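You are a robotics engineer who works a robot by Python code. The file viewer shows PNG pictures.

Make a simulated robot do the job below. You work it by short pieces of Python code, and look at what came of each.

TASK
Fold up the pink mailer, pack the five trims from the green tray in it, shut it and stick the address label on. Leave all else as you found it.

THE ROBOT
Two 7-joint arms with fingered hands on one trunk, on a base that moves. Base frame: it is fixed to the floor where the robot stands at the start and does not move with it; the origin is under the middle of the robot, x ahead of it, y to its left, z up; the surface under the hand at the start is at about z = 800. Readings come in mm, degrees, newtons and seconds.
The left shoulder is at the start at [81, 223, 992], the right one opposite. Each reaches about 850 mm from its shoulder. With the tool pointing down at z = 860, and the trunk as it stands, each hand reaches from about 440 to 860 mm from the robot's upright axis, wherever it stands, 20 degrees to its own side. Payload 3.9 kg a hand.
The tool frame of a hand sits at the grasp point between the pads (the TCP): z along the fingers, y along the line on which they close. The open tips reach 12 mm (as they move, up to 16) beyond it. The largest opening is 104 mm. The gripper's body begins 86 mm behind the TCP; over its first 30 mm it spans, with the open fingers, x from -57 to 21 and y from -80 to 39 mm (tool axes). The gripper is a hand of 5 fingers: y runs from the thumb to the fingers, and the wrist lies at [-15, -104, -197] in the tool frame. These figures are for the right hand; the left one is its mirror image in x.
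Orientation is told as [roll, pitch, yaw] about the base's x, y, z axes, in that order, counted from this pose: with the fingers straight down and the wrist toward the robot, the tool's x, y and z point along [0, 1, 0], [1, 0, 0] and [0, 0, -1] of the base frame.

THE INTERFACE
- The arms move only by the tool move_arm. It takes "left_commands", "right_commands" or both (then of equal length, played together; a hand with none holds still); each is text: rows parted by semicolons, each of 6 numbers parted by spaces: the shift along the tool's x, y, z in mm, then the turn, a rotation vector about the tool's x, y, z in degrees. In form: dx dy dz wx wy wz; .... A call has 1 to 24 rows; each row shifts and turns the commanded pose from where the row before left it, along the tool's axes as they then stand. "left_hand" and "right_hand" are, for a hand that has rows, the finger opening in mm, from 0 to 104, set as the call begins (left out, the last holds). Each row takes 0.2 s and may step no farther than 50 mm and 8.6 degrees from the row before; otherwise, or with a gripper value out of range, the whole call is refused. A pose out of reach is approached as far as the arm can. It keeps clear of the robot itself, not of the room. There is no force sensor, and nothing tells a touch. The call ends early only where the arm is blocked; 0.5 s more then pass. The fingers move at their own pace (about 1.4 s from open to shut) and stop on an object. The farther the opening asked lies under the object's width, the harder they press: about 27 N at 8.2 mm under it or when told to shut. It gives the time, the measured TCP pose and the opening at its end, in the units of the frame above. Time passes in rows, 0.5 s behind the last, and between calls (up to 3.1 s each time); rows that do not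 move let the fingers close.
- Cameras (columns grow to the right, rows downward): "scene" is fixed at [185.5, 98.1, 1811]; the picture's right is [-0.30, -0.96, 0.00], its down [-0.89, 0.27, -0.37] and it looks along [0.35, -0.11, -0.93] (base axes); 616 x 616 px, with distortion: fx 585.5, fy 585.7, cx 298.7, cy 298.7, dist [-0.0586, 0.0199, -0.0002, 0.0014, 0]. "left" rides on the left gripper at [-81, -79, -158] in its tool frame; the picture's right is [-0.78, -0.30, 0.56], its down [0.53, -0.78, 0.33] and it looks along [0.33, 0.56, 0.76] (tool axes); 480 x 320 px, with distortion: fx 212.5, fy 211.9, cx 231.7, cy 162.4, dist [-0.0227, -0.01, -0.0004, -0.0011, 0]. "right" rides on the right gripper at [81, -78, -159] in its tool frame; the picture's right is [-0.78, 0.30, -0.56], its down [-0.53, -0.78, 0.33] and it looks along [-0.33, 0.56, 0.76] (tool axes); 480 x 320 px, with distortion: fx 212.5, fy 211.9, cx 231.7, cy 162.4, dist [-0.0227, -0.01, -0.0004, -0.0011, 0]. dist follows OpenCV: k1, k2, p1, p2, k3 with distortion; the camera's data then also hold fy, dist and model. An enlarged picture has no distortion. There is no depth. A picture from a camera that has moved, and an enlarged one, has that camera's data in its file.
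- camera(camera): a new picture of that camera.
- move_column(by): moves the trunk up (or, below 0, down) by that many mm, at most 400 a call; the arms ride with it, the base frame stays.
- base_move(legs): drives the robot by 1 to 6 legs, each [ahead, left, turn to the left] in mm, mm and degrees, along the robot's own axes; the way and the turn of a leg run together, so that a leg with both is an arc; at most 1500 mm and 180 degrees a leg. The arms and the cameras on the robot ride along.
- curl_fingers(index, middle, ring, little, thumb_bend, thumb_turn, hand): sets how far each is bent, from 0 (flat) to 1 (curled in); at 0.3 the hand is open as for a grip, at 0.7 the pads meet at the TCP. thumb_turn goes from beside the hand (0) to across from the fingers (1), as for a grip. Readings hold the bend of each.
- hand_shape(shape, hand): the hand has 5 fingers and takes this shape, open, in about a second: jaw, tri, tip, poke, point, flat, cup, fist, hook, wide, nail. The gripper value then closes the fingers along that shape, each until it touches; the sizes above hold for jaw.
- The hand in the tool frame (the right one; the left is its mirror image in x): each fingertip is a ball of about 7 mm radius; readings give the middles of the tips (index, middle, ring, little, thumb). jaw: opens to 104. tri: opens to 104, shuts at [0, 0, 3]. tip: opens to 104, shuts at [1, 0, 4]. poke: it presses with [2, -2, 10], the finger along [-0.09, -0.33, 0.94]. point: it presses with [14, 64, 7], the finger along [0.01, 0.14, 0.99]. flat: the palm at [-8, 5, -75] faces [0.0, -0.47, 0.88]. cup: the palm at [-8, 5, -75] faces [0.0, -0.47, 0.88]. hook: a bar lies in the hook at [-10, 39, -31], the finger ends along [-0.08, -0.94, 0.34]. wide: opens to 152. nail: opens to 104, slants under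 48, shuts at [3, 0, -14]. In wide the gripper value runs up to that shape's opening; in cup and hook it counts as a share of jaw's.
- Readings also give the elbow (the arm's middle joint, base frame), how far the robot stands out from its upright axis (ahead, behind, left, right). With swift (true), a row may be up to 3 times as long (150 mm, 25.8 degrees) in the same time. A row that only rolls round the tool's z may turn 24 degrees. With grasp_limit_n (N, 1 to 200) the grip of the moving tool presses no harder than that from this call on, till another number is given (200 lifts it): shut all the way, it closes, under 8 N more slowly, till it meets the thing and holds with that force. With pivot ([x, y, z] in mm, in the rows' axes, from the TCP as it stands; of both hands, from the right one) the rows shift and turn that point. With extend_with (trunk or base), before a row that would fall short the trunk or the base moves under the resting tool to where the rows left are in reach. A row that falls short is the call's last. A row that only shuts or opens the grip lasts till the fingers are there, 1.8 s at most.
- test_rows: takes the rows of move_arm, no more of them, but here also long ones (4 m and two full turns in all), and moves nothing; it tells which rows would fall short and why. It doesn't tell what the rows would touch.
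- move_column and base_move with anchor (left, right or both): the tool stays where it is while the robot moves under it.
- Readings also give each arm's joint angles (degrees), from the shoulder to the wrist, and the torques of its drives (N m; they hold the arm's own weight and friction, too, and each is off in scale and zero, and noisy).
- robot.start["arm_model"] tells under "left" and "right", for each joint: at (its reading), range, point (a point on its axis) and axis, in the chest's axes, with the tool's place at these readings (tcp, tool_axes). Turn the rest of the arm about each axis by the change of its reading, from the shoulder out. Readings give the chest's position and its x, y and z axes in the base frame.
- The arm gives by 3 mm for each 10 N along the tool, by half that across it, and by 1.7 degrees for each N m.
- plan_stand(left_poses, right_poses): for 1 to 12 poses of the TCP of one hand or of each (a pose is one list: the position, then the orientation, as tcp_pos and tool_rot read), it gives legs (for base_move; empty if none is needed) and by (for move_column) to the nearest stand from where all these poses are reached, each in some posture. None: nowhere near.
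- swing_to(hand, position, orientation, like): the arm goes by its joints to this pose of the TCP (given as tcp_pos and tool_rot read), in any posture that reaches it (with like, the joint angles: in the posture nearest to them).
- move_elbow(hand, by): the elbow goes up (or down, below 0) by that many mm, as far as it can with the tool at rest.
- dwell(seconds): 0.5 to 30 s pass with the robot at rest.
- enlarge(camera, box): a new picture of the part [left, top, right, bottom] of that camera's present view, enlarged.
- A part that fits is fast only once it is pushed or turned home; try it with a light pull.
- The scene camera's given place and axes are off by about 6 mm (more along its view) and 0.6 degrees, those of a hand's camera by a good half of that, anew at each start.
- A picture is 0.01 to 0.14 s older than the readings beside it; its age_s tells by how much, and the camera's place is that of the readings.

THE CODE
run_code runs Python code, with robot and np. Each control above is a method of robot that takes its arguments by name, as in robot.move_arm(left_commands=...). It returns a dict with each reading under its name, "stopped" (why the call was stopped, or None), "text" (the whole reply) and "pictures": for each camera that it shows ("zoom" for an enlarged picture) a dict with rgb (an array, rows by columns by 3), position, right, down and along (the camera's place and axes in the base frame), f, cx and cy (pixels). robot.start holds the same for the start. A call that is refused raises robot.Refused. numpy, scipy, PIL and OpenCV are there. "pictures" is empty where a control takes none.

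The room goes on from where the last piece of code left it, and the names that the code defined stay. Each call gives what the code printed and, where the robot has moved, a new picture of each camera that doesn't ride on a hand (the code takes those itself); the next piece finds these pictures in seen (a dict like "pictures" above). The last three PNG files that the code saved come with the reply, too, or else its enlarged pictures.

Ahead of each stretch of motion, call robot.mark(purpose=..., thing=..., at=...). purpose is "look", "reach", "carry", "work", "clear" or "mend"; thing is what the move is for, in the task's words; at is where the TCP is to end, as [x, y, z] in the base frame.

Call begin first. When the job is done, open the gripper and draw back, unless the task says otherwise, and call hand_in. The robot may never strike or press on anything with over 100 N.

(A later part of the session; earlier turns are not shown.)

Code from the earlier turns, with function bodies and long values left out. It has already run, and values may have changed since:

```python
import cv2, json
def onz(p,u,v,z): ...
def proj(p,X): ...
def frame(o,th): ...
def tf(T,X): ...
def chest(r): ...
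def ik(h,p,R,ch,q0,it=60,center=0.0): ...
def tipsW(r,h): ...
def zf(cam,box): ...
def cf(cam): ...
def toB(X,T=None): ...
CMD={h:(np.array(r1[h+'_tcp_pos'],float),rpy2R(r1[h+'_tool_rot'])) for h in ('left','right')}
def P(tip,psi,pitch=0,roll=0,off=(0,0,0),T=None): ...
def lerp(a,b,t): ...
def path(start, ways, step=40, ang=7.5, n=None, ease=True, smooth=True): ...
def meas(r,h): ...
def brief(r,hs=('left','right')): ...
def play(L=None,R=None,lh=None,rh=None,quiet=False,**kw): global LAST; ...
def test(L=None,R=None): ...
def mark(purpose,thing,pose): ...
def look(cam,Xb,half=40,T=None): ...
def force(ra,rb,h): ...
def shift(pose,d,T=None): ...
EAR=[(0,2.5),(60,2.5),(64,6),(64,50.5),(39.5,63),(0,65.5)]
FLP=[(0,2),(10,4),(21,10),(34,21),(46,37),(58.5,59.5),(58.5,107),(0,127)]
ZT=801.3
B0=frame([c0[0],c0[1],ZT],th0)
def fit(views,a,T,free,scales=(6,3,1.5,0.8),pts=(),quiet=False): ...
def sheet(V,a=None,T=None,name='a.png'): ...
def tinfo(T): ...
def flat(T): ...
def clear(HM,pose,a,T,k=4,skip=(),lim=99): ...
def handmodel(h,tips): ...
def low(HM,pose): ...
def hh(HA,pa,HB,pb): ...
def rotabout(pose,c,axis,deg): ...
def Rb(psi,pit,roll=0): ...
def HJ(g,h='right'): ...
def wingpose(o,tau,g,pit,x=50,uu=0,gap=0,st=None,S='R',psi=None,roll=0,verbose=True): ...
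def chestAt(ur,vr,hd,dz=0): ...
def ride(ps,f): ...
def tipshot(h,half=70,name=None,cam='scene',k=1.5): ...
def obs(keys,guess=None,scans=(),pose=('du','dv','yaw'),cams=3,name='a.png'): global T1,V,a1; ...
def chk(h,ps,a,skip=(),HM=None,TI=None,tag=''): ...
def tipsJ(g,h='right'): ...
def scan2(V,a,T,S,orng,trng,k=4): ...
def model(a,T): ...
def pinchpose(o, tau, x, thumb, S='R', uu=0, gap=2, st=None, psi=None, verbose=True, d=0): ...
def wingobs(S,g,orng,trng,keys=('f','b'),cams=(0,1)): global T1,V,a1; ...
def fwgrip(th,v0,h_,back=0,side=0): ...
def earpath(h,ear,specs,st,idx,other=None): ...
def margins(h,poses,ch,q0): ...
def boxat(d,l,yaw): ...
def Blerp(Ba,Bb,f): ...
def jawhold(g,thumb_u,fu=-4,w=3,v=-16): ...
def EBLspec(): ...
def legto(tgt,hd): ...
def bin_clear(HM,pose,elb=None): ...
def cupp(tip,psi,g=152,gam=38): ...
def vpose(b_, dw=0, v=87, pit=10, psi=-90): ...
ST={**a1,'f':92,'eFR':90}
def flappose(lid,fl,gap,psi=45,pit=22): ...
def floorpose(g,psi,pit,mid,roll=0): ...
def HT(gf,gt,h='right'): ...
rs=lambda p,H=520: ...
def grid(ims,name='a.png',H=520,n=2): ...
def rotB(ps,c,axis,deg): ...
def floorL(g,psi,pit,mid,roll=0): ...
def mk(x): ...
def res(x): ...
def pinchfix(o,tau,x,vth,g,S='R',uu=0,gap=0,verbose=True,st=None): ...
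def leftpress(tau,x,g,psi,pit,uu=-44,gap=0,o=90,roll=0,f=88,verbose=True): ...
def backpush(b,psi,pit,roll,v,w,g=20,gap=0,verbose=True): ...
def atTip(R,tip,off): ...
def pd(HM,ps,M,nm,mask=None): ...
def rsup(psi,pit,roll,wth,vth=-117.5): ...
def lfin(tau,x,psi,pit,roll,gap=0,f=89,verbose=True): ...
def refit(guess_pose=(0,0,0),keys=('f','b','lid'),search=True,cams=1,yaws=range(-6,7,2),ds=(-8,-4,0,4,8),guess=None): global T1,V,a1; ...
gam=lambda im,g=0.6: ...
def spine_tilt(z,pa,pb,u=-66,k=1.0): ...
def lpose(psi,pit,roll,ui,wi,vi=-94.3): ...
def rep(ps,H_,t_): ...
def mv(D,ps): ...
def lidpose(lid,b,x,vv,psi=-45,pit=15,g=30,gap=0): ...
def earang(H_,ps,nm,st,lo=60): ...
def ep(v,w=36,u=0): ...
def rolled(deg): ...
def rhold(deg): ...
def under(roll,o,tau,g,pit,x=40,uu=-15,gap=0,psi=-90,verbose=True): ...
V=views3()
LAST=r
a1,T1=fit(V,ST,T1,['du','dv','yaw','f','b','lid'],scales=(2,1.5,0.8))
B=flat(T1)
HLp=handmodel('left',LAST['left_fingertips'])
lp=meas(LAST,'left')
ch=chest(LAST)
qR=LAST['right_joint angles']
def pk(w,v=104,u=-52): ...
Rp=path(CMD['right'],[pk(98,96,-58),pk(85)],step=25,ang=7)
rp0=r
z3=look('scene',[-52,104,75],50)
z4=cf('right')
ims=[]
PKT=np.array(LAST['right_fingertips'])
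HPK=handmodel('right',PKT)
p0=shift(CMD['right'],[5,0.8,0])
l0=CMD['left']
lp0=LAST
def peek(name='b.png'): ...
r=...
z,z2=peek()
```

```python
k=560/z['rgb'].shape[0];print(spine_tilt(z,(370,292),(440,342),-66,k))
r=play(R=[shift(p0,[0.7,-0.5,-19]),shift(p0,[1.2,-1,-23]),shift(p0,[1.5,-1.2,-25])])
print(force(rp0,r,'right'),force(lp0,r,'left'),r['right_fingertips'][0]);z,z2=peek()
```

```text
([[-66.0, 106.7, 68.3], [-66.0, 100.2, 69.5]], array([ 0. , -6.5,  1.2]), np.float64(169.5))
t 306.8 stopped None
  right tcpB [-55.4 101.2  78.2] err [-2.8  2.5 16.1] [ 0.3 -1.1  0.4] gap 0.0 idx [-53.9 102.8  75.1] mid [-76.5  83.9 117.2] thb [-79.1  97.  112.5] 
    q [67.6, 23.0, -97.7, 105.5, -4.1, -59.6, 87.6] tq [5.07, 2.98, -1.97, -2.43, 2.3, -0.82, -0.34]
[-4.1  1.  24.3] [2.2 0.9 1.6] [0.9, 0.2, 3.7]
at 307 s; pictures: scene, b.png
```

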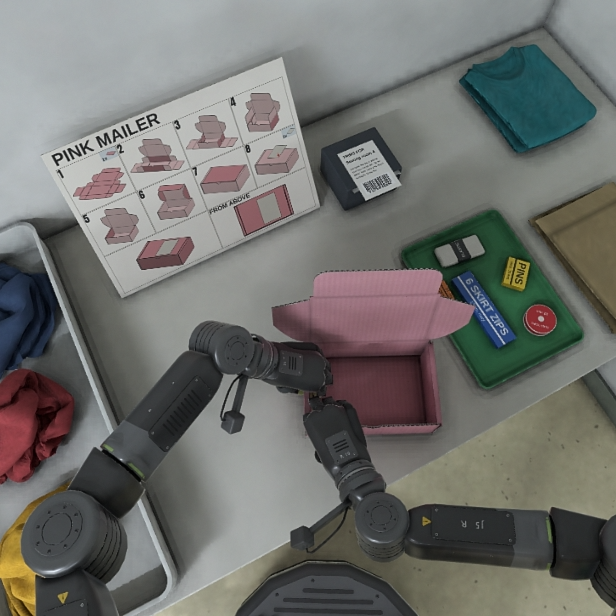

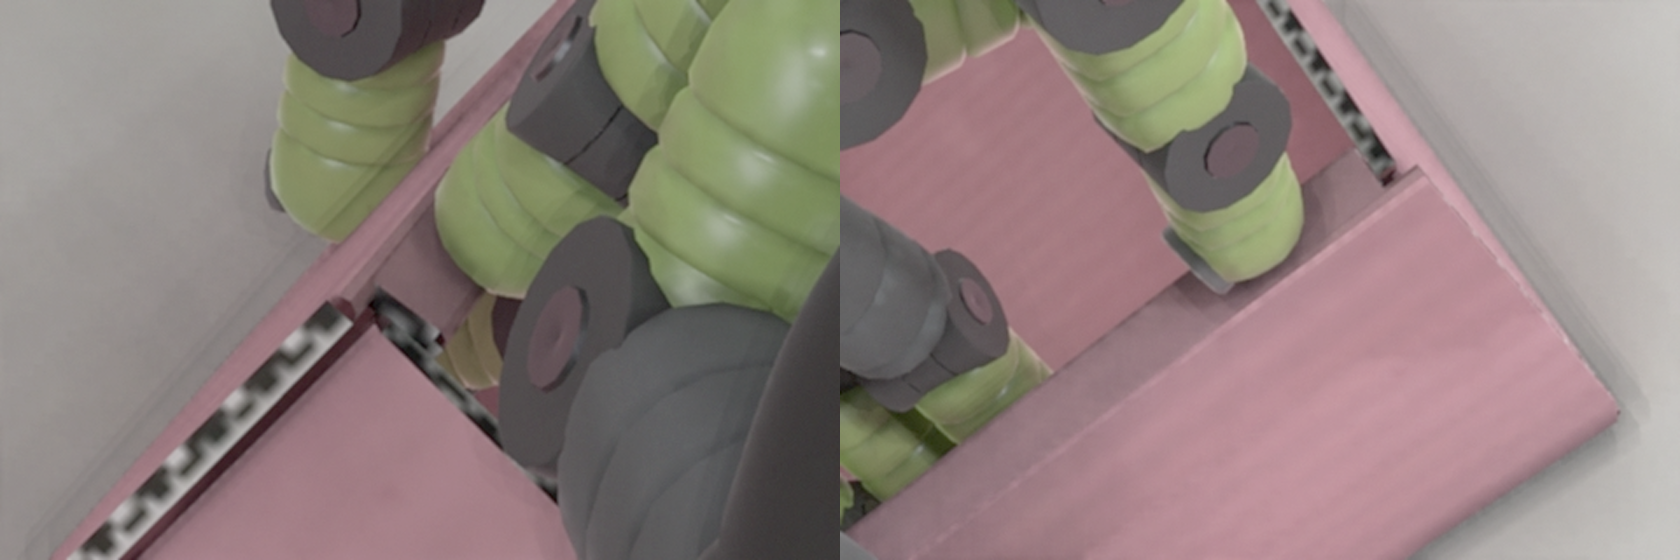

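```python
print(r['text'][:200])
r=play(R=[shift(p0,[2.2,-1.5,-30]),shift(p0,[3,-1.8,-34]),shift(p0,[3.3,-2,-36])])
print(force(rp0,r,'right'),force(lp0,r,'left'),r['right_fingertips'][0]);z,z2=peek();print(r['text'])
```

```text
time_s: 306.8
left_tcp_pos: [405.0, 23.7, 834.4]
left_tool_rot: [0.6, -4.2, -108.9]
left_finger_gap: 8.3
left_shape: jaw
left_bend: [0.67, 0.67, 0.69, 0.69, 0.68, 1.0]
left_fingertips: [[-7.1, 11.1, 2
t 307.9 stopped None
  right tcpB [-56.2 101.4  75.6] err [-5.3  3.5 24.5] [ 0.8 -2.   0.7] gap 0.0 idx [-53.9 104.6  73.2] mid [-77.7  83.6 114.1] thb [-80.4  96.7 109.5] 
    q [66.6, 23.0, -97.5, 105.0, -6.0, -58.7, 88.2] tq [-1.1, 5.62, -7.29, -7.43, 4.76, -1.33, -0.68]
[-10.9  -0.7  42.9] [ 4.4  1.8 -1. ] [2.1, 1.7, 3.8]
time_s: 307.9
left_tcp_pos: [403.4, 24.7, 834.2]
left_tool_rot: [0.7, -4.1, -108.8]
left_finger_gap: 8.3
left_shape: jaw
left_bend: [0.67, 0.67, 0.69, 0.68, 0.68, 1.0]
left_fingertips: [[-5.8, 12.5, 3.0], [10.8, 10.7, 3.7], [26.0, 10.8, -0.9], [42.7, 12.4, -13.0], [0.0, -7.2, 0.6]]
left_joint angles: [70.0, 22.3, -79.3, 55.3, 111.2, -61.6, -71.3]
left_joint torques: [16.45, -0.79, 5.2, 1.7, 1.2, -0.86, 0.08]
left_elbow: [255.5, 352.9, 1077.8]
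right_tcp_pos: [348.6, 31.9, 876.9]
right_tool_rot: [0.6, -30.1, 6.9]
right_finger_gap: 0.0
right_shape: poke
right_bend: [0.7, 0.93, 0.95, 0.96, 1.0, 1.0]
right_fingertips: [[2.1, 1.7, 3.8], [-7.8, -3.8, -46.8], [-25.2, -6.6, -55.4], [-37.4, -8.2, -62.2], [5.3, -3.9, -41.4]]
right_joint angles: [66.6, 23.0, -97.5, 105.0, -6.0, -58.7, 88.2]
right_joint torques: [-1.1, 5.62, -7.29, -7.43, 4.76, -1.33, -0.68]
right_elbow: [37.4, -273.7, 1056.7]
right joints allow a turn about the tool's z of: [110.0, -210.0]
trunk travel left (down, up): [-304.0, 87.0]
robot x, y, heading: [-139.2, 132.8, -18.3]
stands out: [615.0, 367.0, 401.0, 395.0]
chest position: [-165.1, 143.1, 1190.6]
chest axes: [[0.9487, -0.3153, -0.0256], [0.3154, 0.949, 0.0004], [0.0241, -0.0084, 0.9997]]
at 308 s; pictures: scene, b.png
```

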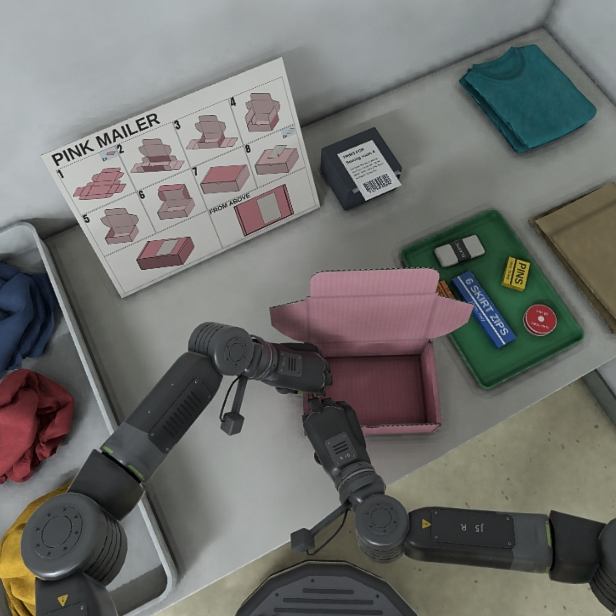

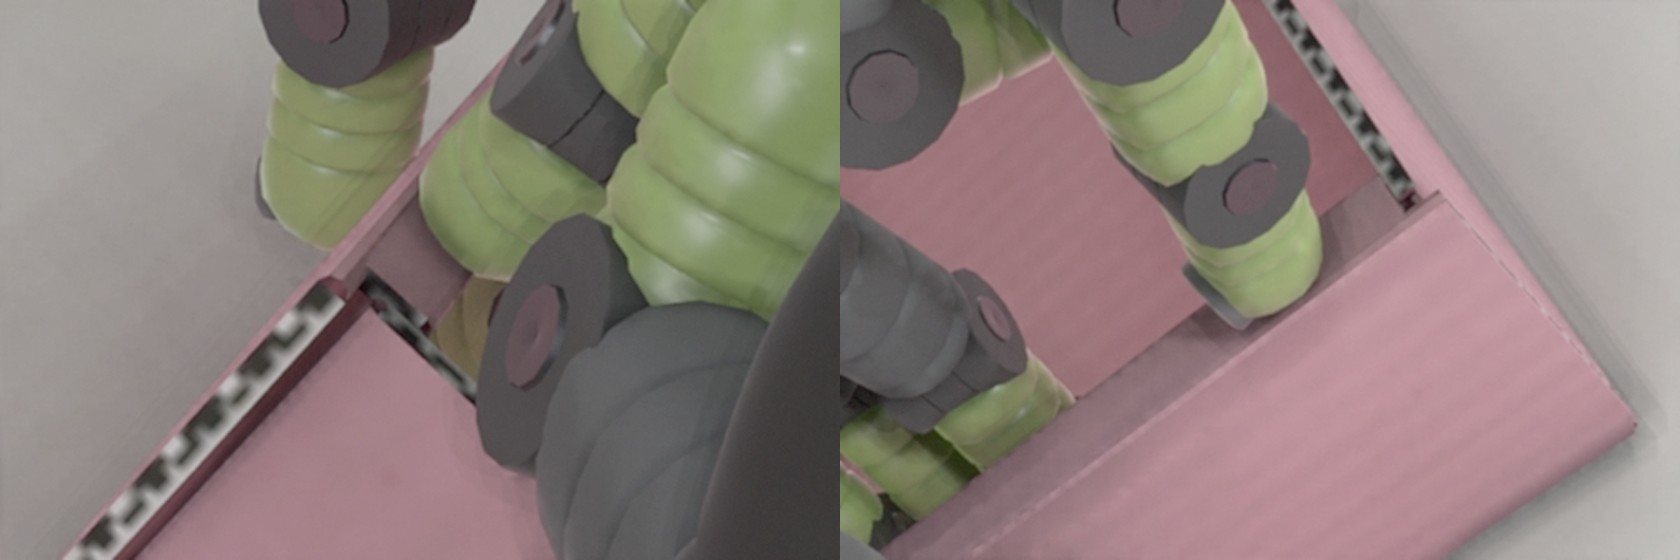

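```python
k=560/z['rgb'].shape[0];print(spine_tilt(z,(365,270),(432,325),-66,k))
off=shift(p0,[-22,-22,16])
mark('clear','top of the left side wall',off)
r=play([shift(l0,[0,0,-2]),shift(l0,[0,0,-1]),l0,l0,l0],[shift(p0,[2,-1,-24]),shift(p0,[0.5,0,-9]),shift(p0,[-3,-2,4]),shift(p0,[-15,-15,13]),off])
z=look('right',[-64,104,68],16);z2=look('left',[-52,104,70],30);z3=look('scene',[-35,100,40],35);z4=look('right',[-20,100,40],70);grid([gam(q['rgb']) for q in (z,z2,z3,z4)],'b.png',H=500)
```

```text
([[-66.0, 108.2, 68.6], [-66.0, 101.6, 69.2]], array([-0. , -6.6,  0.6]), np.float64(174.9))
t 309.4 stopped None
  left tcpB [  1.6 109.8  33.1] err [-1.2  0.9  3.3] [-0.1 -0.3 -0.1] gap 8.4 idx [-3.7 97.3 30. ] mid [11.7 98.2 30.2] thb [  2.  116.9  32. ] 
    q [70.2, 22.7, -79.3, 56.5, 111.1, -61.7, -70.5] tq [18.7, 1.0, 6.18, 0.89, 0.68, 0.15, -0.04]
  right tcpB [-76.4  78.2 102.3] err [-0.3  0.4 -0.8] [-0.   0.1  0.1] gap 0.0 idx [-76.6  81.2  99.3] mid [-96.9  61.5 141.9] thb [-99.6  74.6 137.1] 
    q [69.6, 27.9, -96.8, 114.8, -0.6, -64.2, 85.4] tq [15.96, -0.65, 6.74, 2.66, -0.93, 0.16, -0.01]
at 309 s; pictures: scene, b.png
```

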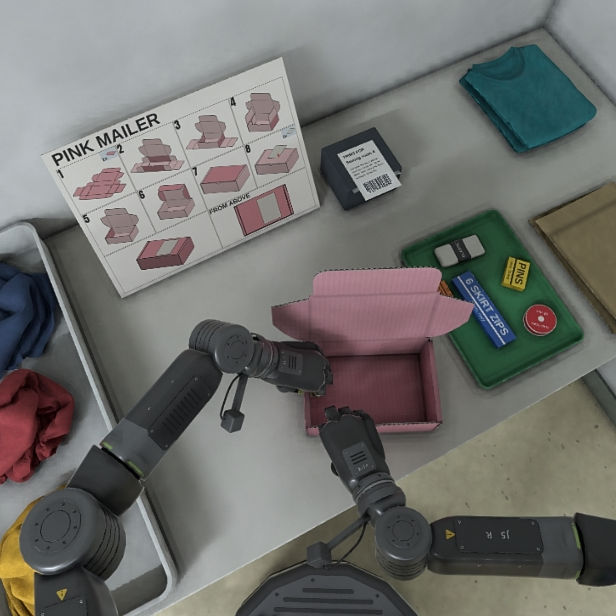

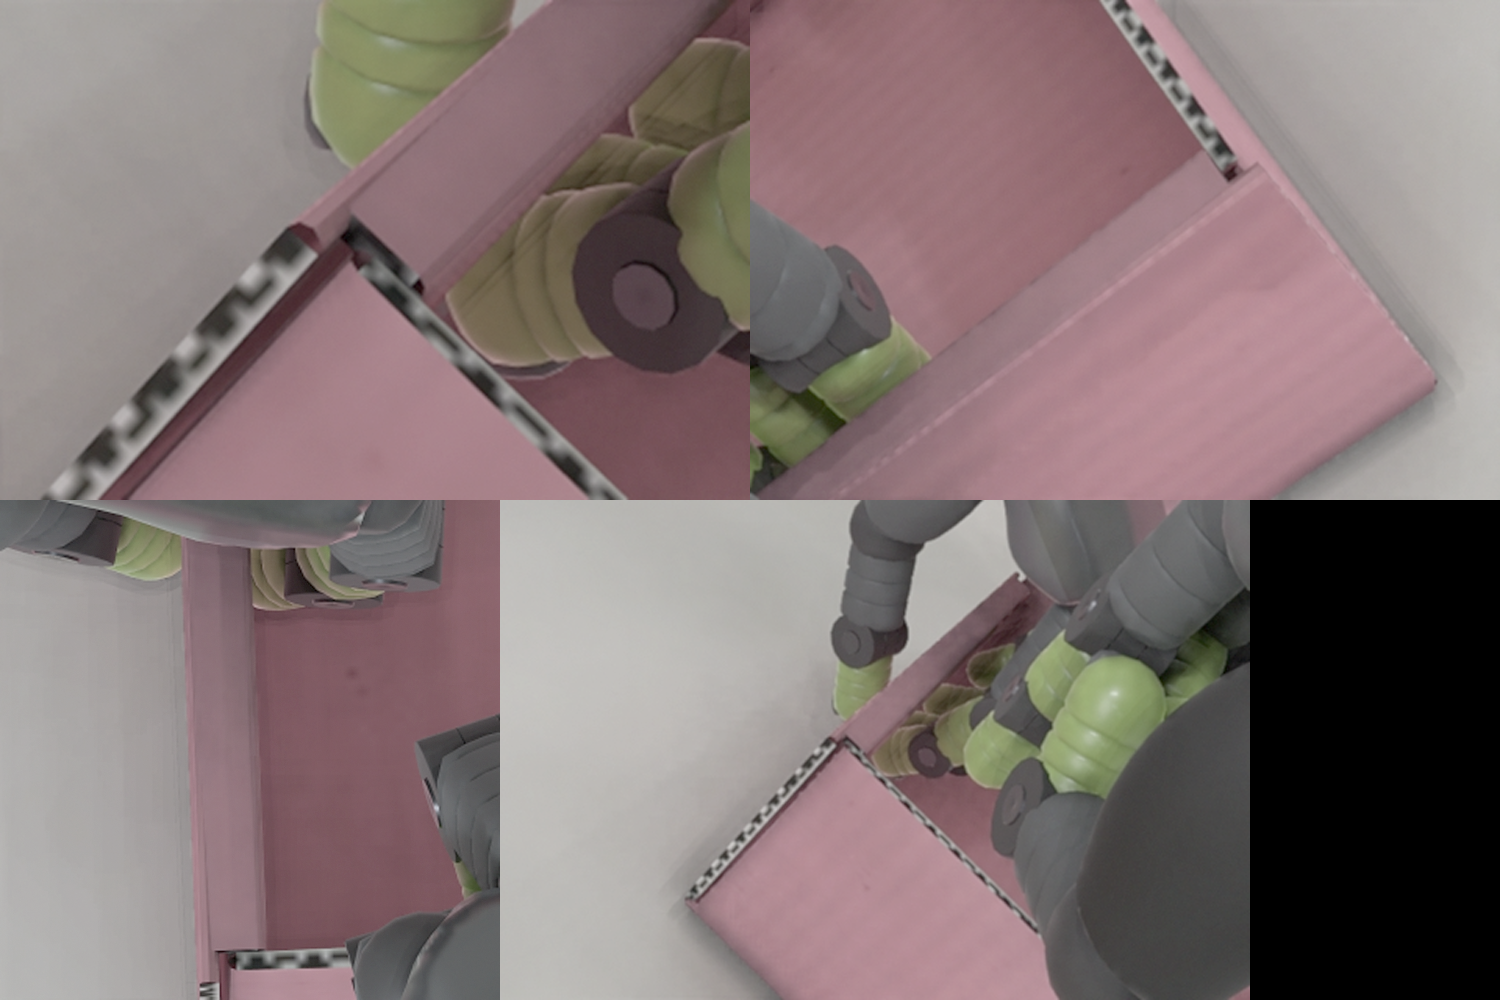

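```python
mark('clear','left side wall of the pink mailer',CMD['left'])
r=play([shift(l0,[0,-1,1])],lh=32)
ST.update(dL=0)
refit(keys=('lid','b','f'),yaws=range(-4,5,2),ds=(-4,-2,0,2,4))
z=look('right',[-64,104,68],16);z2=look('left',[-20,-60,30],90);z3=look('scene',[-35,100,40],35);z4=look('right',[-20,100,40],70);grid([gam(q['rgb']) for q in (z,z2,z3,z4)],'b.png',H=500)
```

```text
t 310.2 stopped None
  left tcpB [  1.1 107.2  33.5] err [-1.8 -0.7  2.7] [-0.2 -0.3 -0.1] gap 14.1 idx [-4.6 93.2 30.7] mid [11.3 92.5 30.9] thb [  1.2 116.9  30.8] 
    q [70.3, 22.7, -79.3, 56.6, 111.0, -61.6, -70.3] tq [18.86, 0.58, 6.58, 0.88, 0.77, 0.21, -0.04]
{'du': -3.4, 'dv': 0.9, 'yaw': 0.5, 'lid': -7.0, 'b': 84.5, 'f': 90.8} inl 0.61
pose in B [-1.4  0.9  2.2] [0.  0.  0.5]
at 310 s; pictures: scene, a.png, b.png
```

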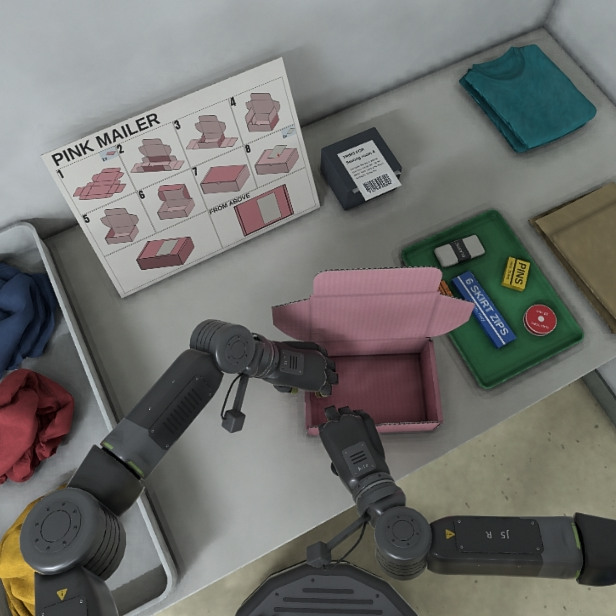

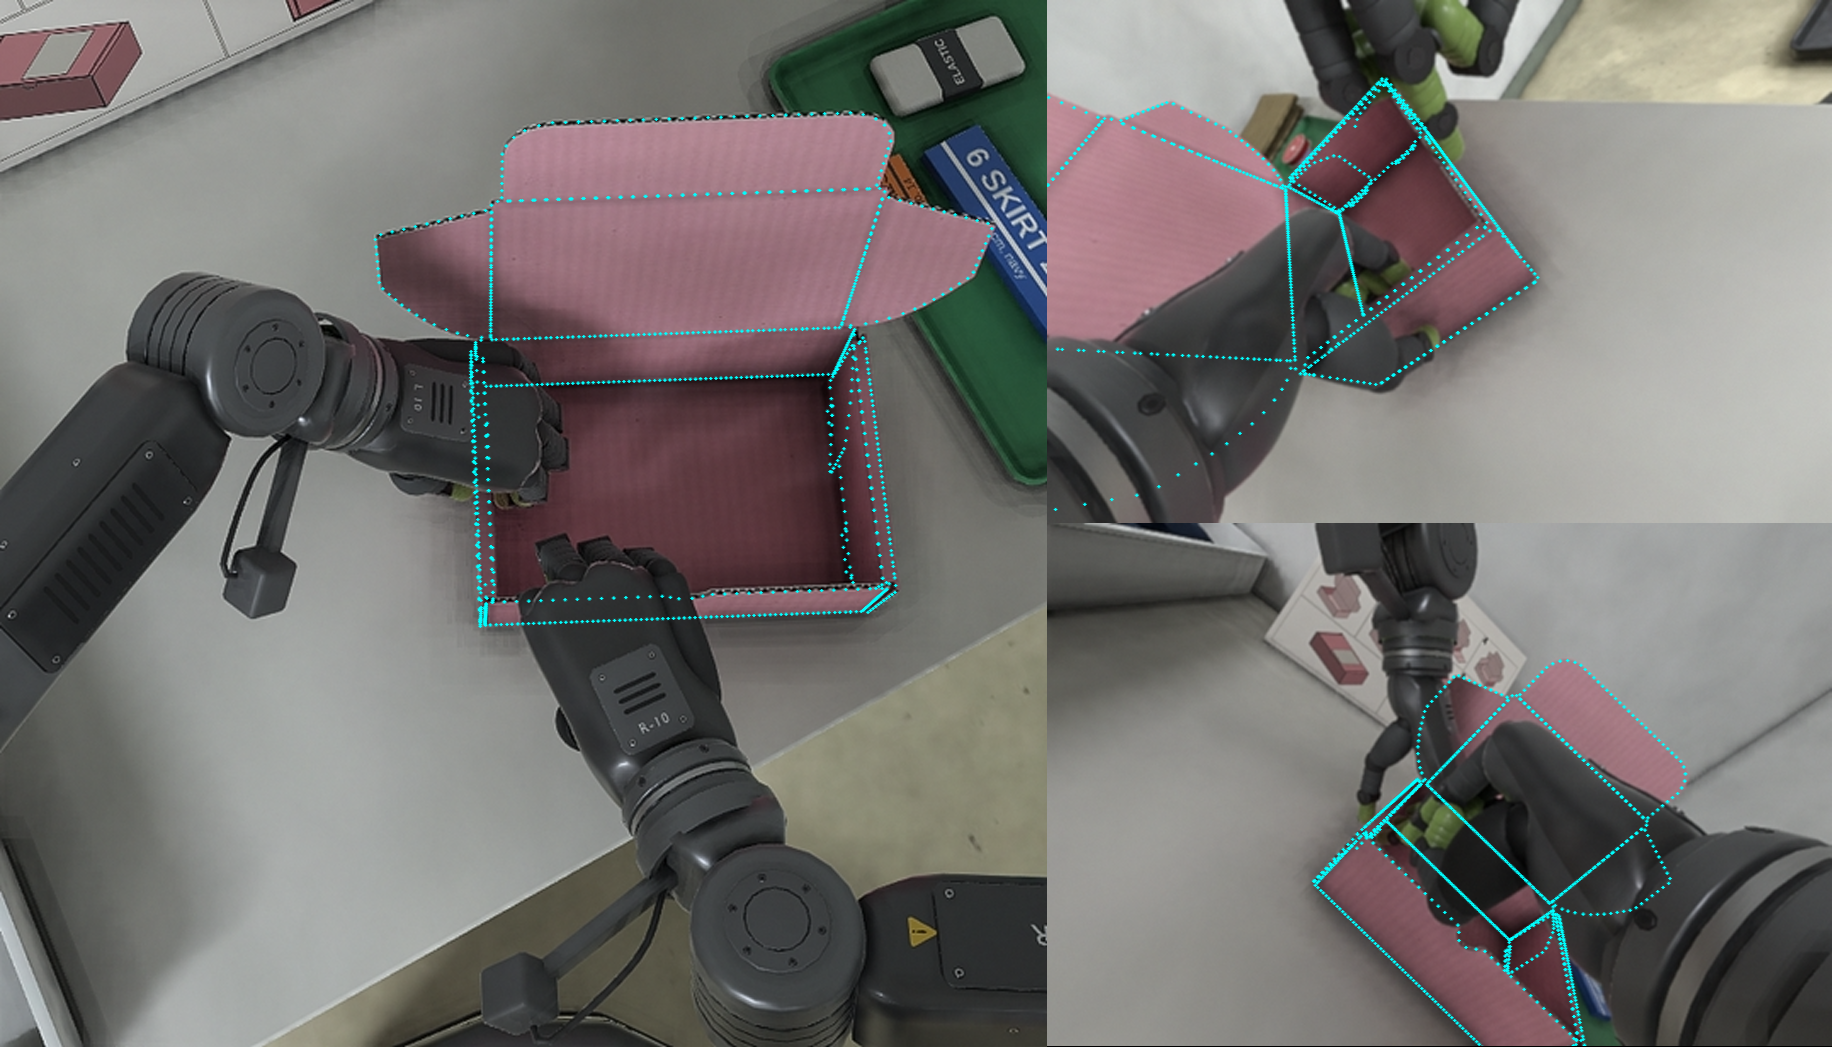

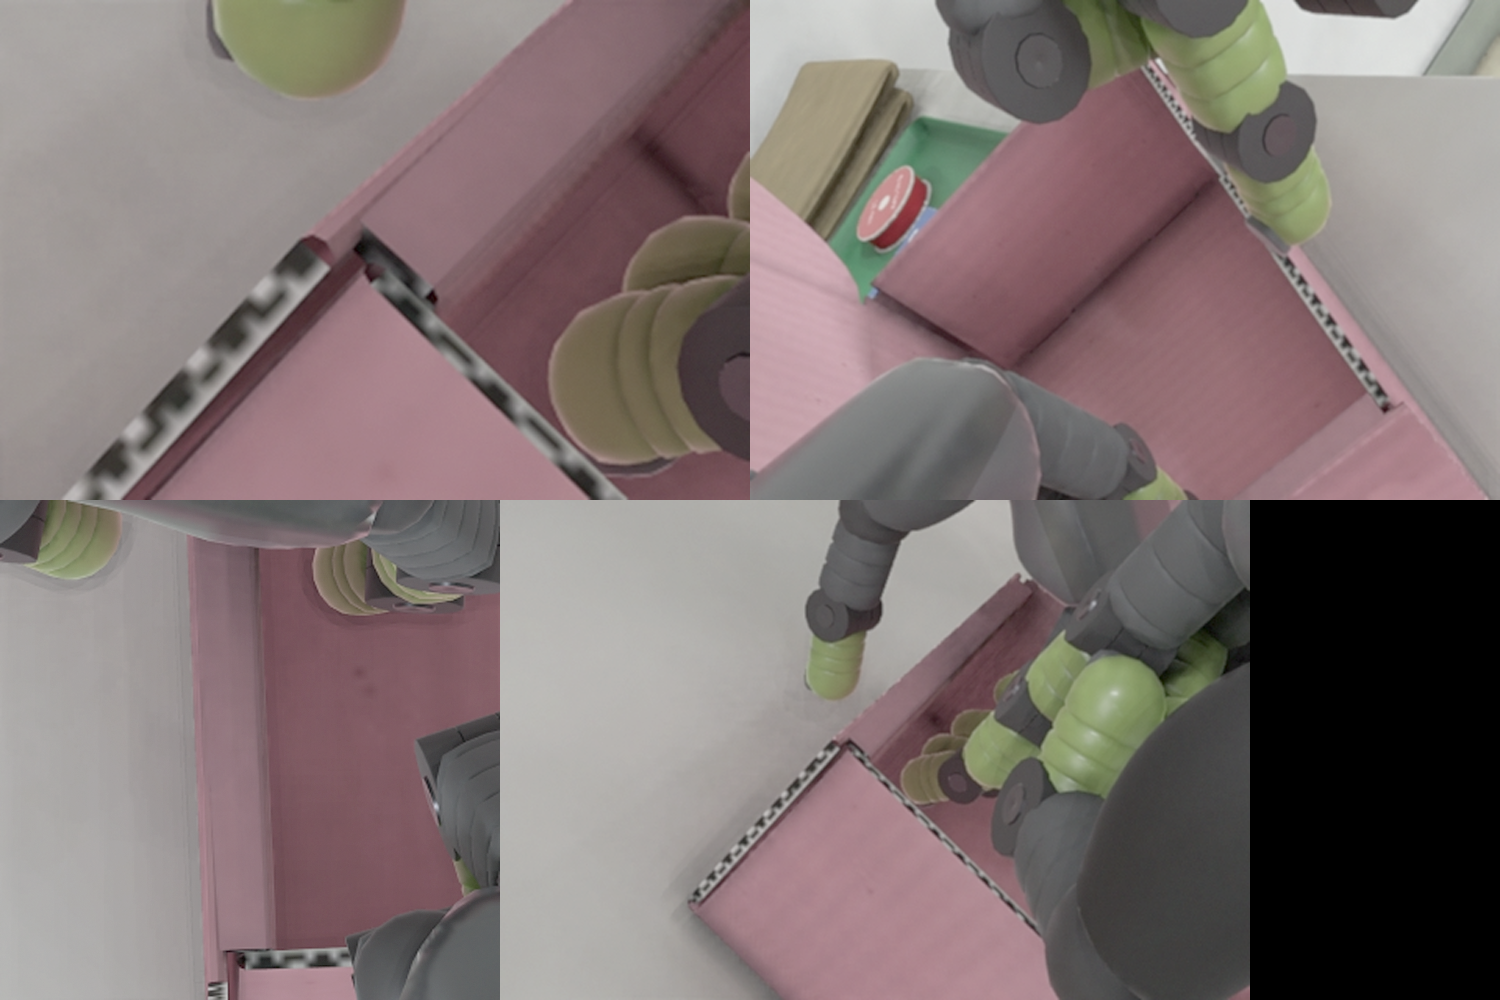

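```python
B=flat(T1);ST.update(lid=-8,b=86,f=89);brief(LAST)
print(FLP,EAR,toB(B[:3,3],B0))
zt=zf('scene',[395,200,595,400]);zl=zf('scene',[305,115,415,225])
ZT1=zf('scene',[420,222,500,302]);ZT2=zf('scene',[490,245,570,345-20]);ZT3=zf('scene',[480,290,570,380])
grid([zt['rgb'],zl['rgb']],'a.png',H=900);grid([ZT1['rgb'],ZT2['rgb'],ZT3['rgb']],'b.png',H=616,n=3)
```

```text
t 310.2 stopped None
  left tcpB [  3.5 106.3  33.5] err [-1.8 -0.7  2.7] [-0.2 -0.3 -0.1] gap 14.1 idx [-2.3 92.3 30.7] mid [13.6 91.5 30.9] thb [  3.7 116.   30.8] 
    q [70.3, 22.7, -79.3, 56.6, 111.0, -61.6, -70.3] tq [18.86, 0.58, 6.58, 0.88, 0.77, 0.21, -0.04]
  right tcpB [-74.   78.2 102.2] err [-0.   0.5 -0.9] [-0.1  0.1  0. ] gap 0.0 idx [-74.   81.1  99.2] mid [-94.6  61.7 141.8] thb [-97.2  74.8 137. ] 
    q [69.6, 27.9, -96.8, 114.8, -0.5, -64.2, 85.3] tq [15.49, -0.87, 6.73, 2.99, -1.04, 0.13, 0.03]
[(0, 2), (10, 4), (21, 10), (34, 21), (46, 37), (58.5, 59.5), (58.5, 107), (0, 127)] [(0, 2.5), (60, 2.5), (64, 6), (64, 50.5), (39.5, 63), (0, 65.5)] [ -4.3 -89.8   0. ]
at 310 s; pictures: a.png, b.png
```

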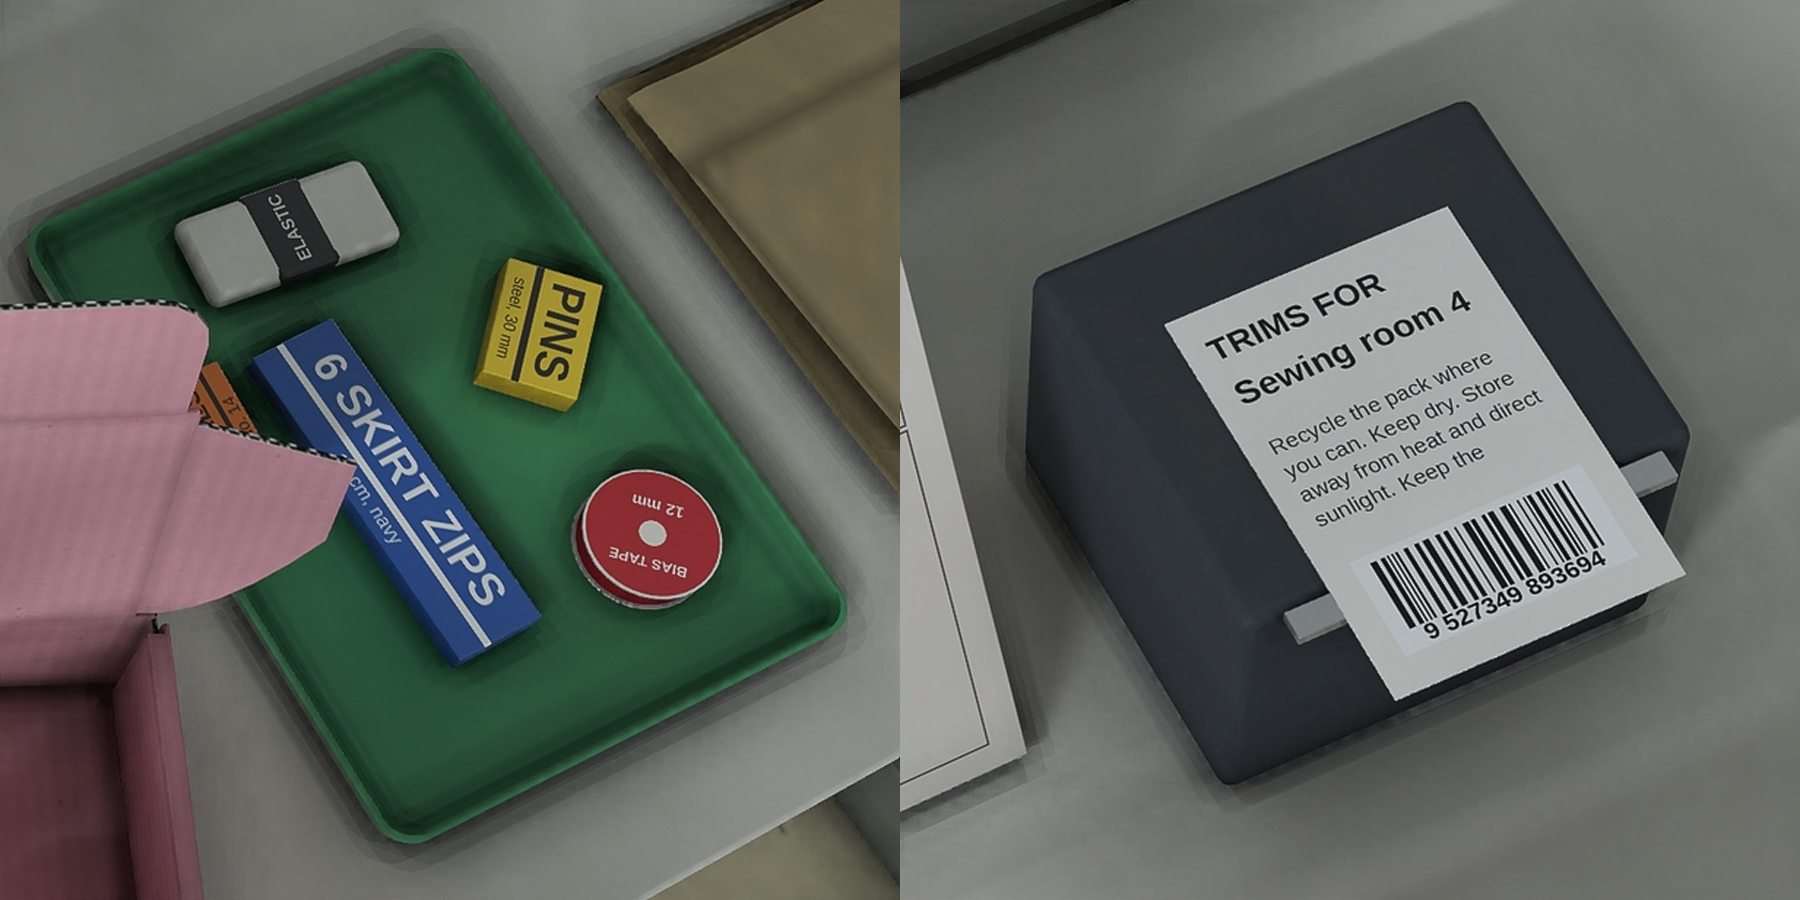

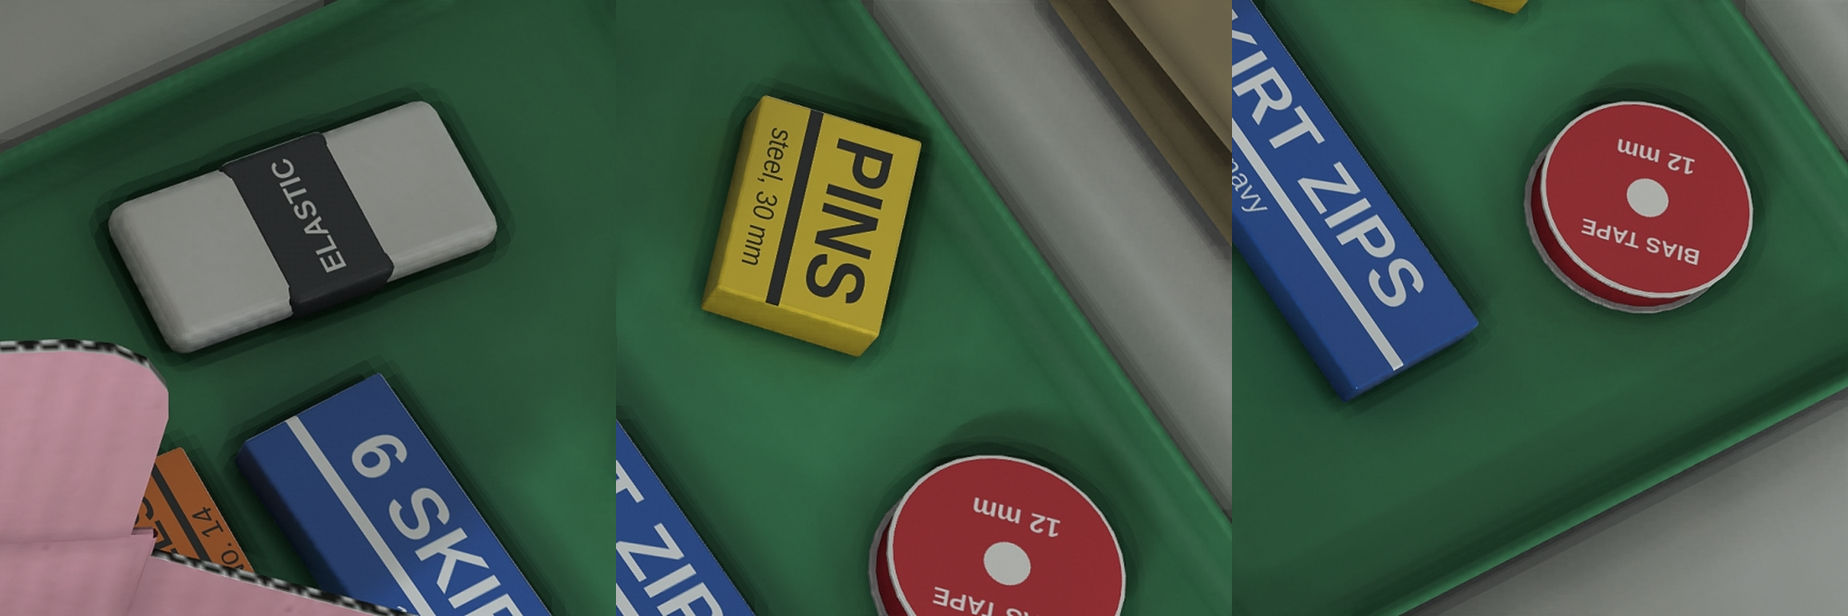

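```python
def on(p,uv,w,T=None): return toB(onz(p,uv[0],uv[1],ZT+2.2+w),B0 if T is None else T)[:2]
def height(p,top,bot,w0=3):
    b=on(p,bot,w0);hs=np.arange(0,60,0.25);d=[np.linalg.norm(on(p,top,w0+h)-b) for h in hs];return hs[np.argmin(d)],round(min(d),1)
print(ZT1['rgb'].shape)
print('pins h',height(ZT2,(877-616,335),(861-616,356)),height(ZT2,(718-616,287),(702-616,308)))
print('zips h',height(ZT1,(247,441),(236,457)),height(ZT3,(1357-1232,388),(1346-1232,402)))
print('reel h',height(ZT3,(1647-1232,198),(1647-1232-16,214)))
def rectinfo(C):
    C=np.array(C);c=C.mean(0);e1=(C[1]-C[0]+C[2]-C[3])/2;e2=(C[3]-C[0]+C[2]-C[1])/2
    return c.round(1),round(np.linalg.norm(e1),1),round(np.degrees(np.arctan2(e1[1],e1[0])),1),round(np.linalg.norm(e2),1),round(np.degrees(np.arctan2(e2[1],e2[0])),1)
print('pins',rectinfo([on(ZT2,(x-616,y),25) for x,y in ((763,97),(921,141),(877,335),(718,287))]))
print('zips',rectinfo([on(ZT1,(247,441),20),on(ZT1,(381,373),20),on(ZT3,(1478-1232,323),20),on(ZT3,(1357-1232,388),20)]))
print('reel',on(ZT3,(1647-1232,198),22),np.linalg.norm(on(ZT3,(1541-1232,190),22)-on(ZT3,(1753-1232,206),22)))
print('elastic',rectinfo([on(ZT1,q,16) for q in ((108,205),(428,93),(503,232),(180,345))]))
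print('tray',[on(zt,np.array(q)*616/900,16).round() for q in ((20,235),(455,38),(855,620),(405,852))])
```

```text
(616, 616, 3)
pins h (np.float64(12.25), np.float64(0.5)) (np.float64(12.75), np.float64(0.2))
zips h (np.float64(10.0), np.float64(0.3)) (np.float64(11.0), np.float64(0.7))
reel h (np.float64(12.0), np.float64(0.3))
pins (array([  64.8, -442.5]), np.float64(38.9), np.float64(-134.9), np.float64(54.6), np.float64(134.3))
zips (array([  34.1, -351.4]), np.float64(38.7), np.float64(-88.7), np.float64(147.9), np.float64(-178.5))
reel [ -30.4 -431.9] 55.99326157602283
elastic (array([ 153.7, -376.9]), np.float64(88.4), np.float64(-95.8), np.float64(41.1), np.float64(173.9))
tray [array([ 202., -273.]), array([ 201., -493.]), array([ -96., -486.]), array([ -96., -273.])]
at 310 s; pictures: none, as the robot has not moved
```

```python
import time,itertools
TR={}
TR['pins']=rectinfo([on(ZT2,(x-616,y),15.5) for x,y in ((763,97),(921,141),(877,335),(718,287))])
TR['zips']=rectinfo([on(ZT1,(247,441),14),on(ZT1,(381,373),14),on(ZT3,(1478-1232,323),14),on(ZT3,(1357-1232,388),14)])
TR['reel']=(on(ZT3,(1647-1232,198),15),56)
TR['elastic']=rectinfo([on(ZT1,q,11) for q in ((108,205),(428,93),(503,232),(180,345))]);print(TR)
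b0=LAST['robot x, y, heading'];Fb0=frame([b0[0],b0[1],0],b0[2]);ch0=chest(LAST)
def chestAt(x,y,hd,dz=0):
    D=frame([x,y,dz],hd)@np.linalg.inv(Fb0);return D[:3,:3]@ch0[0]+D[:3,3],D[:3,:3]@ch0[1]
QR0=[[72,27,-88,93,52,-73,64],[60,25,-65,55,115,-62,-80],[65,25,-75,70,90,-65,0]];QL0=[[75,36,-85,85,65,-33,15],[60,25,-65,55,125,-62,-85],[72,27,-88,93,52,-73,64]]
def bestm(h,ps,ch):
    best=-99
    for q0 in (QR0 if h=='right' else QL0):
        q,e,m,_=ik(h,*ps,ch,q0,it=40,center=0.3);v=m if e<1 else -e;best=max(best,v)
        if best>25: break
    return round(best)
TP=[P([12,-355,15],91,T=B0),P([155,-379,15],84,T=B0),P([68,-447,15],45,T=B0),P([-29,-437,15],0,T=B0),P([80,-301,15],0,T=B0)]
LBL=P([770-60,-220,75],5,50,T=frame([0,0,ZT],0))
t=time.time()
for x,y,hd in ((-139,133,-18),(-80,50,-18),(-60,-20,-15),(-30,-60,-15),(0,-60,-10),(-30,-120,-5),(-80,-100,-5)):
    ch=chestAt(x,y,hd);print(x,y,hd,[bestm('right',p_,ch) for p_ in TP+[LBL]])
print(time.time()-t)
```

```text
{'pins': (array([  66.9, -447.9]), np.float64(39.3), np.float64(-134.9), np.float64(55.1), np.float64(134.3)), 'zips': (array([  35.3, -354.2]), np.float64(38.9), np.float64(-88.7), np.float64(148.8), np.float64(-178.5)), 'reel': (array([ -29.5, -435.8]), 56), 'elastic': (array([ 155.3, -379.4]), np.float64(88.8), np.float64(-95.8), np.float64(41.3), np.float64(173.9))}
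-139 133 -18 [-99, -99, -99, -21, -28, -99]
-80 50 -18 [-43, -99, -70, 62, 48, -82]
-60 -20 -15 [17, -94, -15, 59, 52, -42]
-30 -60 -15 [34, -71, 40, 48, 52, 17]
0 -60 -10 [40, -29, 55, 38, 48, 34]
-30 -120 -5 [44, -30, 58, 35, 50, 31]
-80 -100 -5 [36, -74, 43, 47, 55, -12]
3.264193296432495
at 310 s; pictures: none, as the robot has not moved
```

```python
TP[1]=P([155,-379,15],-6,T=B0)
def repposes(T):
    Rr=[P([10,24,15],0,0,T=T),P([10,-42,40],0,0,T=T),P([-30,0,15],90,0,T=T),P([-70,-27,48],0,-12,T=T),P([70,-150,130],25,20,T=T),P([30,-90,130],25,20,T=T),P([-90,-10,100],15,45,T=T),P([-40,0,85],0,10,T=T)]
    Ll=[P([-70,27,48],0,-12,T=T),P([70,150,130],-25,20,T=T),P([30,90,130],-25,20,T=T),P([105,30,240],0,0,T=T),P([80,30,200],0,55,T=T),P([95,60,40],-70,15,T=T),P([3,106,33],-90,4,T=T)]
    return Rr,Ll
for x,y,hd in ((-30,-60,-15),(0,-60,-12),(-20,-90,-8)):
    ch=chestAt(x,y,hd);print(x,y,hd,[bestm('right',p_,ch) for p_ in TP+[LBL]])
    for u,v,yaw in ((60,-20,-10),(100,-20,-5),(100,-50,0),(60,-50,0)):
        T=frame(tf(B0,[u,v,0]),yaw);Rr,Ll=repposes(T);print('   ',u,v,yaw,[bestm('right',p_,ch) for p_ in Rr],[bestm('left',p_,ch) for p_ in Ll])
```

```text
-30 -60 -15 [34, 42, 40, 48, 52, 17]
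    60 -20 -10 [9, 21, 25, 19, 36, 34, 27, 14] [14, 30, 18, 33, 15, 44, 46]
    100 -20 -5 [6, 18, 18, 18, 46, 40, 28, 15] [20, 34, 22, 33, 21, 44, 46]
    100 -50 0 [12, 24, 20, 25, 48, 44, 30, 22] [23, 29, 20, 30, 24, 48, 49]
    60 -50 0 [17, 28, 27, 28, 46, 38, 24, 24] [17, 21, 12, 26, 18, 51, 45]
0 -60 -12 [39, 53, 55, 40, 49, 31]
    60 -20 -10 [14, 25, 31, 22, 27, 25, 28, 13] [11, 26, 14, 31, 12, 46, 48]
    100 -20 -5 [12, 24, 26, 23, 40, 36, 26, 18] [17, 30, 18, 32, 18, 46, 48]
    100 -50 0 [18, 30, 29, 29, 45, 38, 24, 26] [20, 25, 16, 28, 21, 51, 50]
    60 -50 0 [22, 33, 34, 28, 36, 29, 19, 21] [14, 17, 8, 26, 16, 51, 40]
-20 -90 -8 [41, 54, 56, 38, 50, 31]
    60 -20 -10 [11, 24, 29, 21, 30, 29, 25, 14] [16, 35, 22, 36, 17, 45, 47]
    100 -20 -5 [9, 22, 24, 21, 43, 39, 28, 16] [22, 39, 26, 36, 23, 45, 47]
    100 -50 0 [16, 28, 27, 27, 47, 41, 29, 24] [25, 33, 23, 32, 26, 48, 50]
    60 -50 0 [20, 31, 33, 28, 38, 31, 23, 21] [18, 25, 15, 29, 19, 50, 49]
at 310 s; pictures: none, as the robot has not moved
```

```python
p=cf('scene')
for px in ((590,372),(615,410),(560,400),(330,560),(240,612),(415,612)): print(px,onz(p,*px,0).round(),onz(p,*px,250).round())
zl_=zf('left',[240,0,480,160]);zr_=cf('right')
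grid([gam(zf('scene',[400,340,616,556])['rgb']),gam(zl_['rgb'])],'a.png',H=600)
for px in ((470,60),(460,10),(400,60)): print(onz(cf('left'),*px,0).round())
```

```text
(590, 372) [ 375. -929.    0.] [ 349. -787.  250.]
(615, 410) [ 240. -948.    0.] [ 233. -804.  250.]
(560, 400) [ 322. -795.    0.] [ 303. -672.  250.]
(330, 560) [96. 38.  0.] [109.  46. 250.]
(240, 612) [ 41. 319.   0.] [ 61. 288. 250.]
(415, 612) [-101. -146.    0.] [ -61. -112.  250.]
[-495. -170.    0.]
[-751. -345.    0.]
[-414. -414.    0.]
at 310 s; pictures: a.png
```

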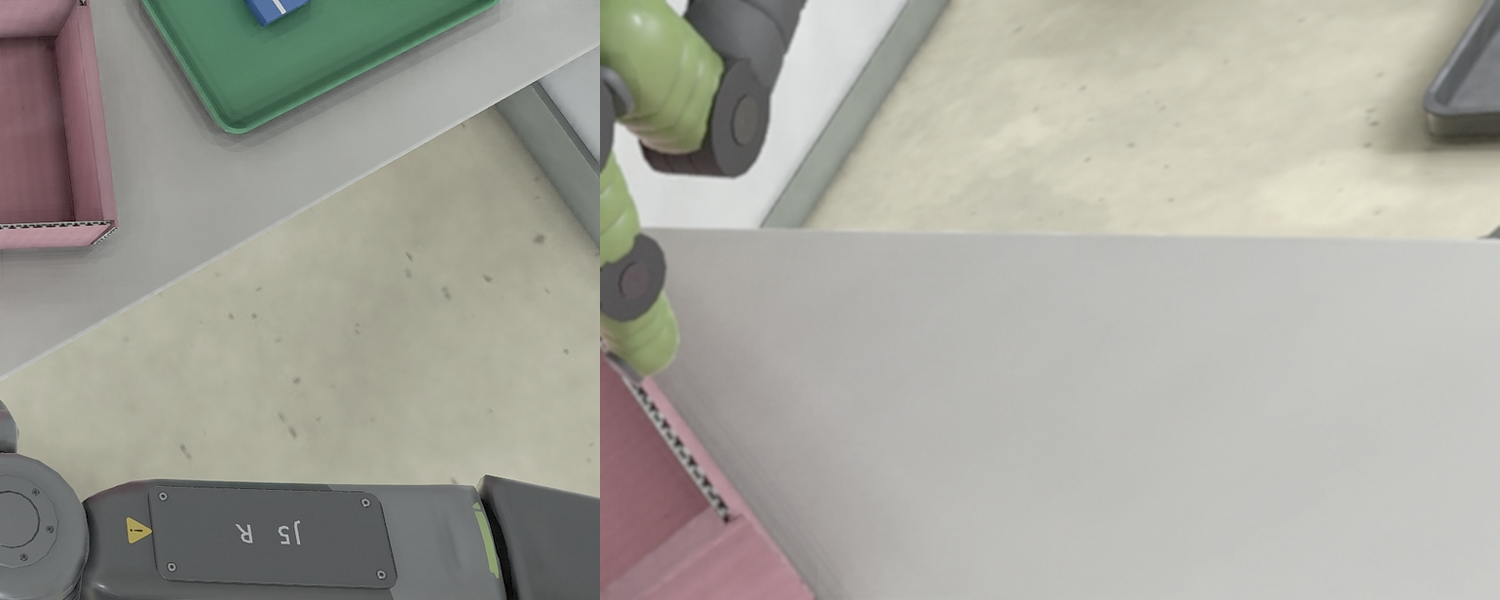

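```python
NB=(-20,-90,-8)
B4=frame(tf(B0,[100,-50,0]),0);D4=B4@np.linalg.inv(B)
Dride=frame([NB[0],NB[1],0],NB[2])@np.linalg.inv(Fb0)
zab=P([12,-355,115],91,0,T=B0);pre=mv(np.linalg.inv(Dride),zab);print(pre[0])
lc=CMD['left'];l4=mv(D4,lc)
Rp=path(CMD['right'],[pre],step=40,ang=8);print(len(Rp))
Lp=path(lc,[lerp(lc,shift(l4,[0,0,4]),0.5),l4],step=22,ang=4);print(len(Lp))
lwait=P([-120,170,135],-35,0,T=B4);lpre=mv(np.linalg.inv(Dride),lwait);print(lwait[0],lpre[0])
ch=chest(LAST);print(margins('right',Rp,ch,LAST['right_joint angles']),margins('left',Lp+[shift(l4,[0,0,70]),lpre],ch,LAST['left_joint angles']))
test(Lp,Rp)
try: print(robot.test_rows(right_commands='0 -30 0 0 0 20')['text'])
except Exception as e: print(e)
```

```text
[ 262.8 -192.9  916.3]
12
6
[351.  146.6 936.3] [268.1 299.3 936.3]
[29, 29, 30, 33, 36, 37, 45, 50, 51, 46, 37, 33] [45, 46, 47, 47, 46, 45, 45, 7]
every row is in reach
left fingertips at the last pose, as now bent (base frame): [[467.0, 60.0, 833.0], [484.0, 60.0, 833.0], [500.0, 58.0, 837.0], [515.0, 57.0, 849.0], [476.0, 103.0, 831.0]]
right fingertips at the last pose, as now bent (base frame): [[259.0, -193.0, 913.0], [270.0, -197.0, 963.0], [287.0, -200.0, 971.0], [299.0, -201.0, 978.0], [256.0, -197.0, 957.0]]
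every row is in reach
right fingertips at the last pose, as now bent (base frame): [[298.0, 14.0, 888.0], [269.0, 2.0, 928.0], [259.0, -14.0, 931.0], [253.0, -26.0, 935.0], [274.0, 16.0, 925.0]]
at 310 s; pictures: scene
```

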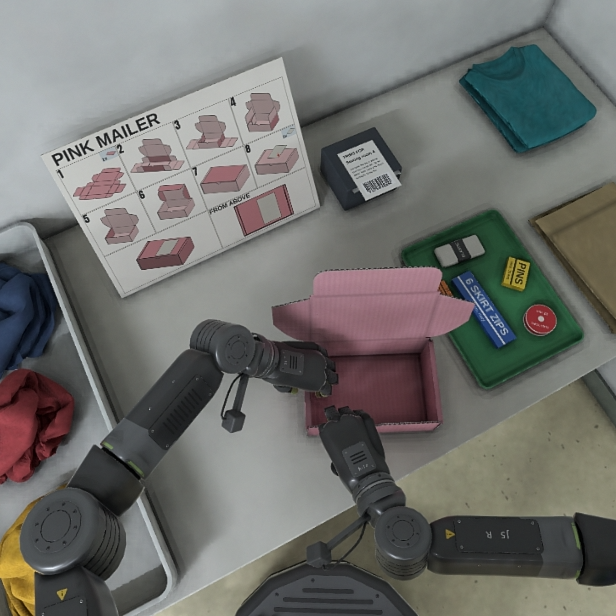

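```python
lwait=P([-40,200,140],-60,0,T=B4);lpre=mv(np.linalg.inv(Dride),lwait)
mark('carry','pink mailer, clear of the green tray',l4)
r=play([lc]*4+Lp,Rp[:10],lh=0)
B=B4.copy()
refit(keys=('lid',),yaws=range(-6,7,2),ds=(-8,-4,0,4,8))
```

```text
t 313.0 stopped None
  left tcpB [ 56.2 184.6  33.3] err [-0.   0.7  2.5] [-0.3  0.  -0.3] gap 2.9 idx [ 51.  174.1  30. ] mid [ 67.8 179.9  31.4] thb [ 51.  193.3  31.1] 
    q [70.8, 27.0, -78.2, 48.5, 113.7, -58.9, -69.3] tq [19.75, 2.34, 6.07, 0.73, 0.79, 0.19, -0.03]
  right tcpB [ -78.2 -113.6  113.3] err [-0.  -2.8 -0.2] [-0.2  0.1 -0.1] gap 0.0 idx [ -80.8 -114.1  110.1] mid [ -71.8 -119.3  160.1] thb [ -85.  -119.2  153.8] 
    q [113.6, 32.7, -143.9, 83.7, -9.6, 46.1, 78.6] tq [18.54, -2.54, 5.08, -1.76, 0.57, 0.06, 0.06]
{'du': 1.7, 'dv': -0.0, 'yaw': -0.9, 'lid': -9.1} inl 0.66
pose in B [9.7 4.2 2.2] [0.  0.  5.1]
at 313 s; pictures: scene, a.png
```

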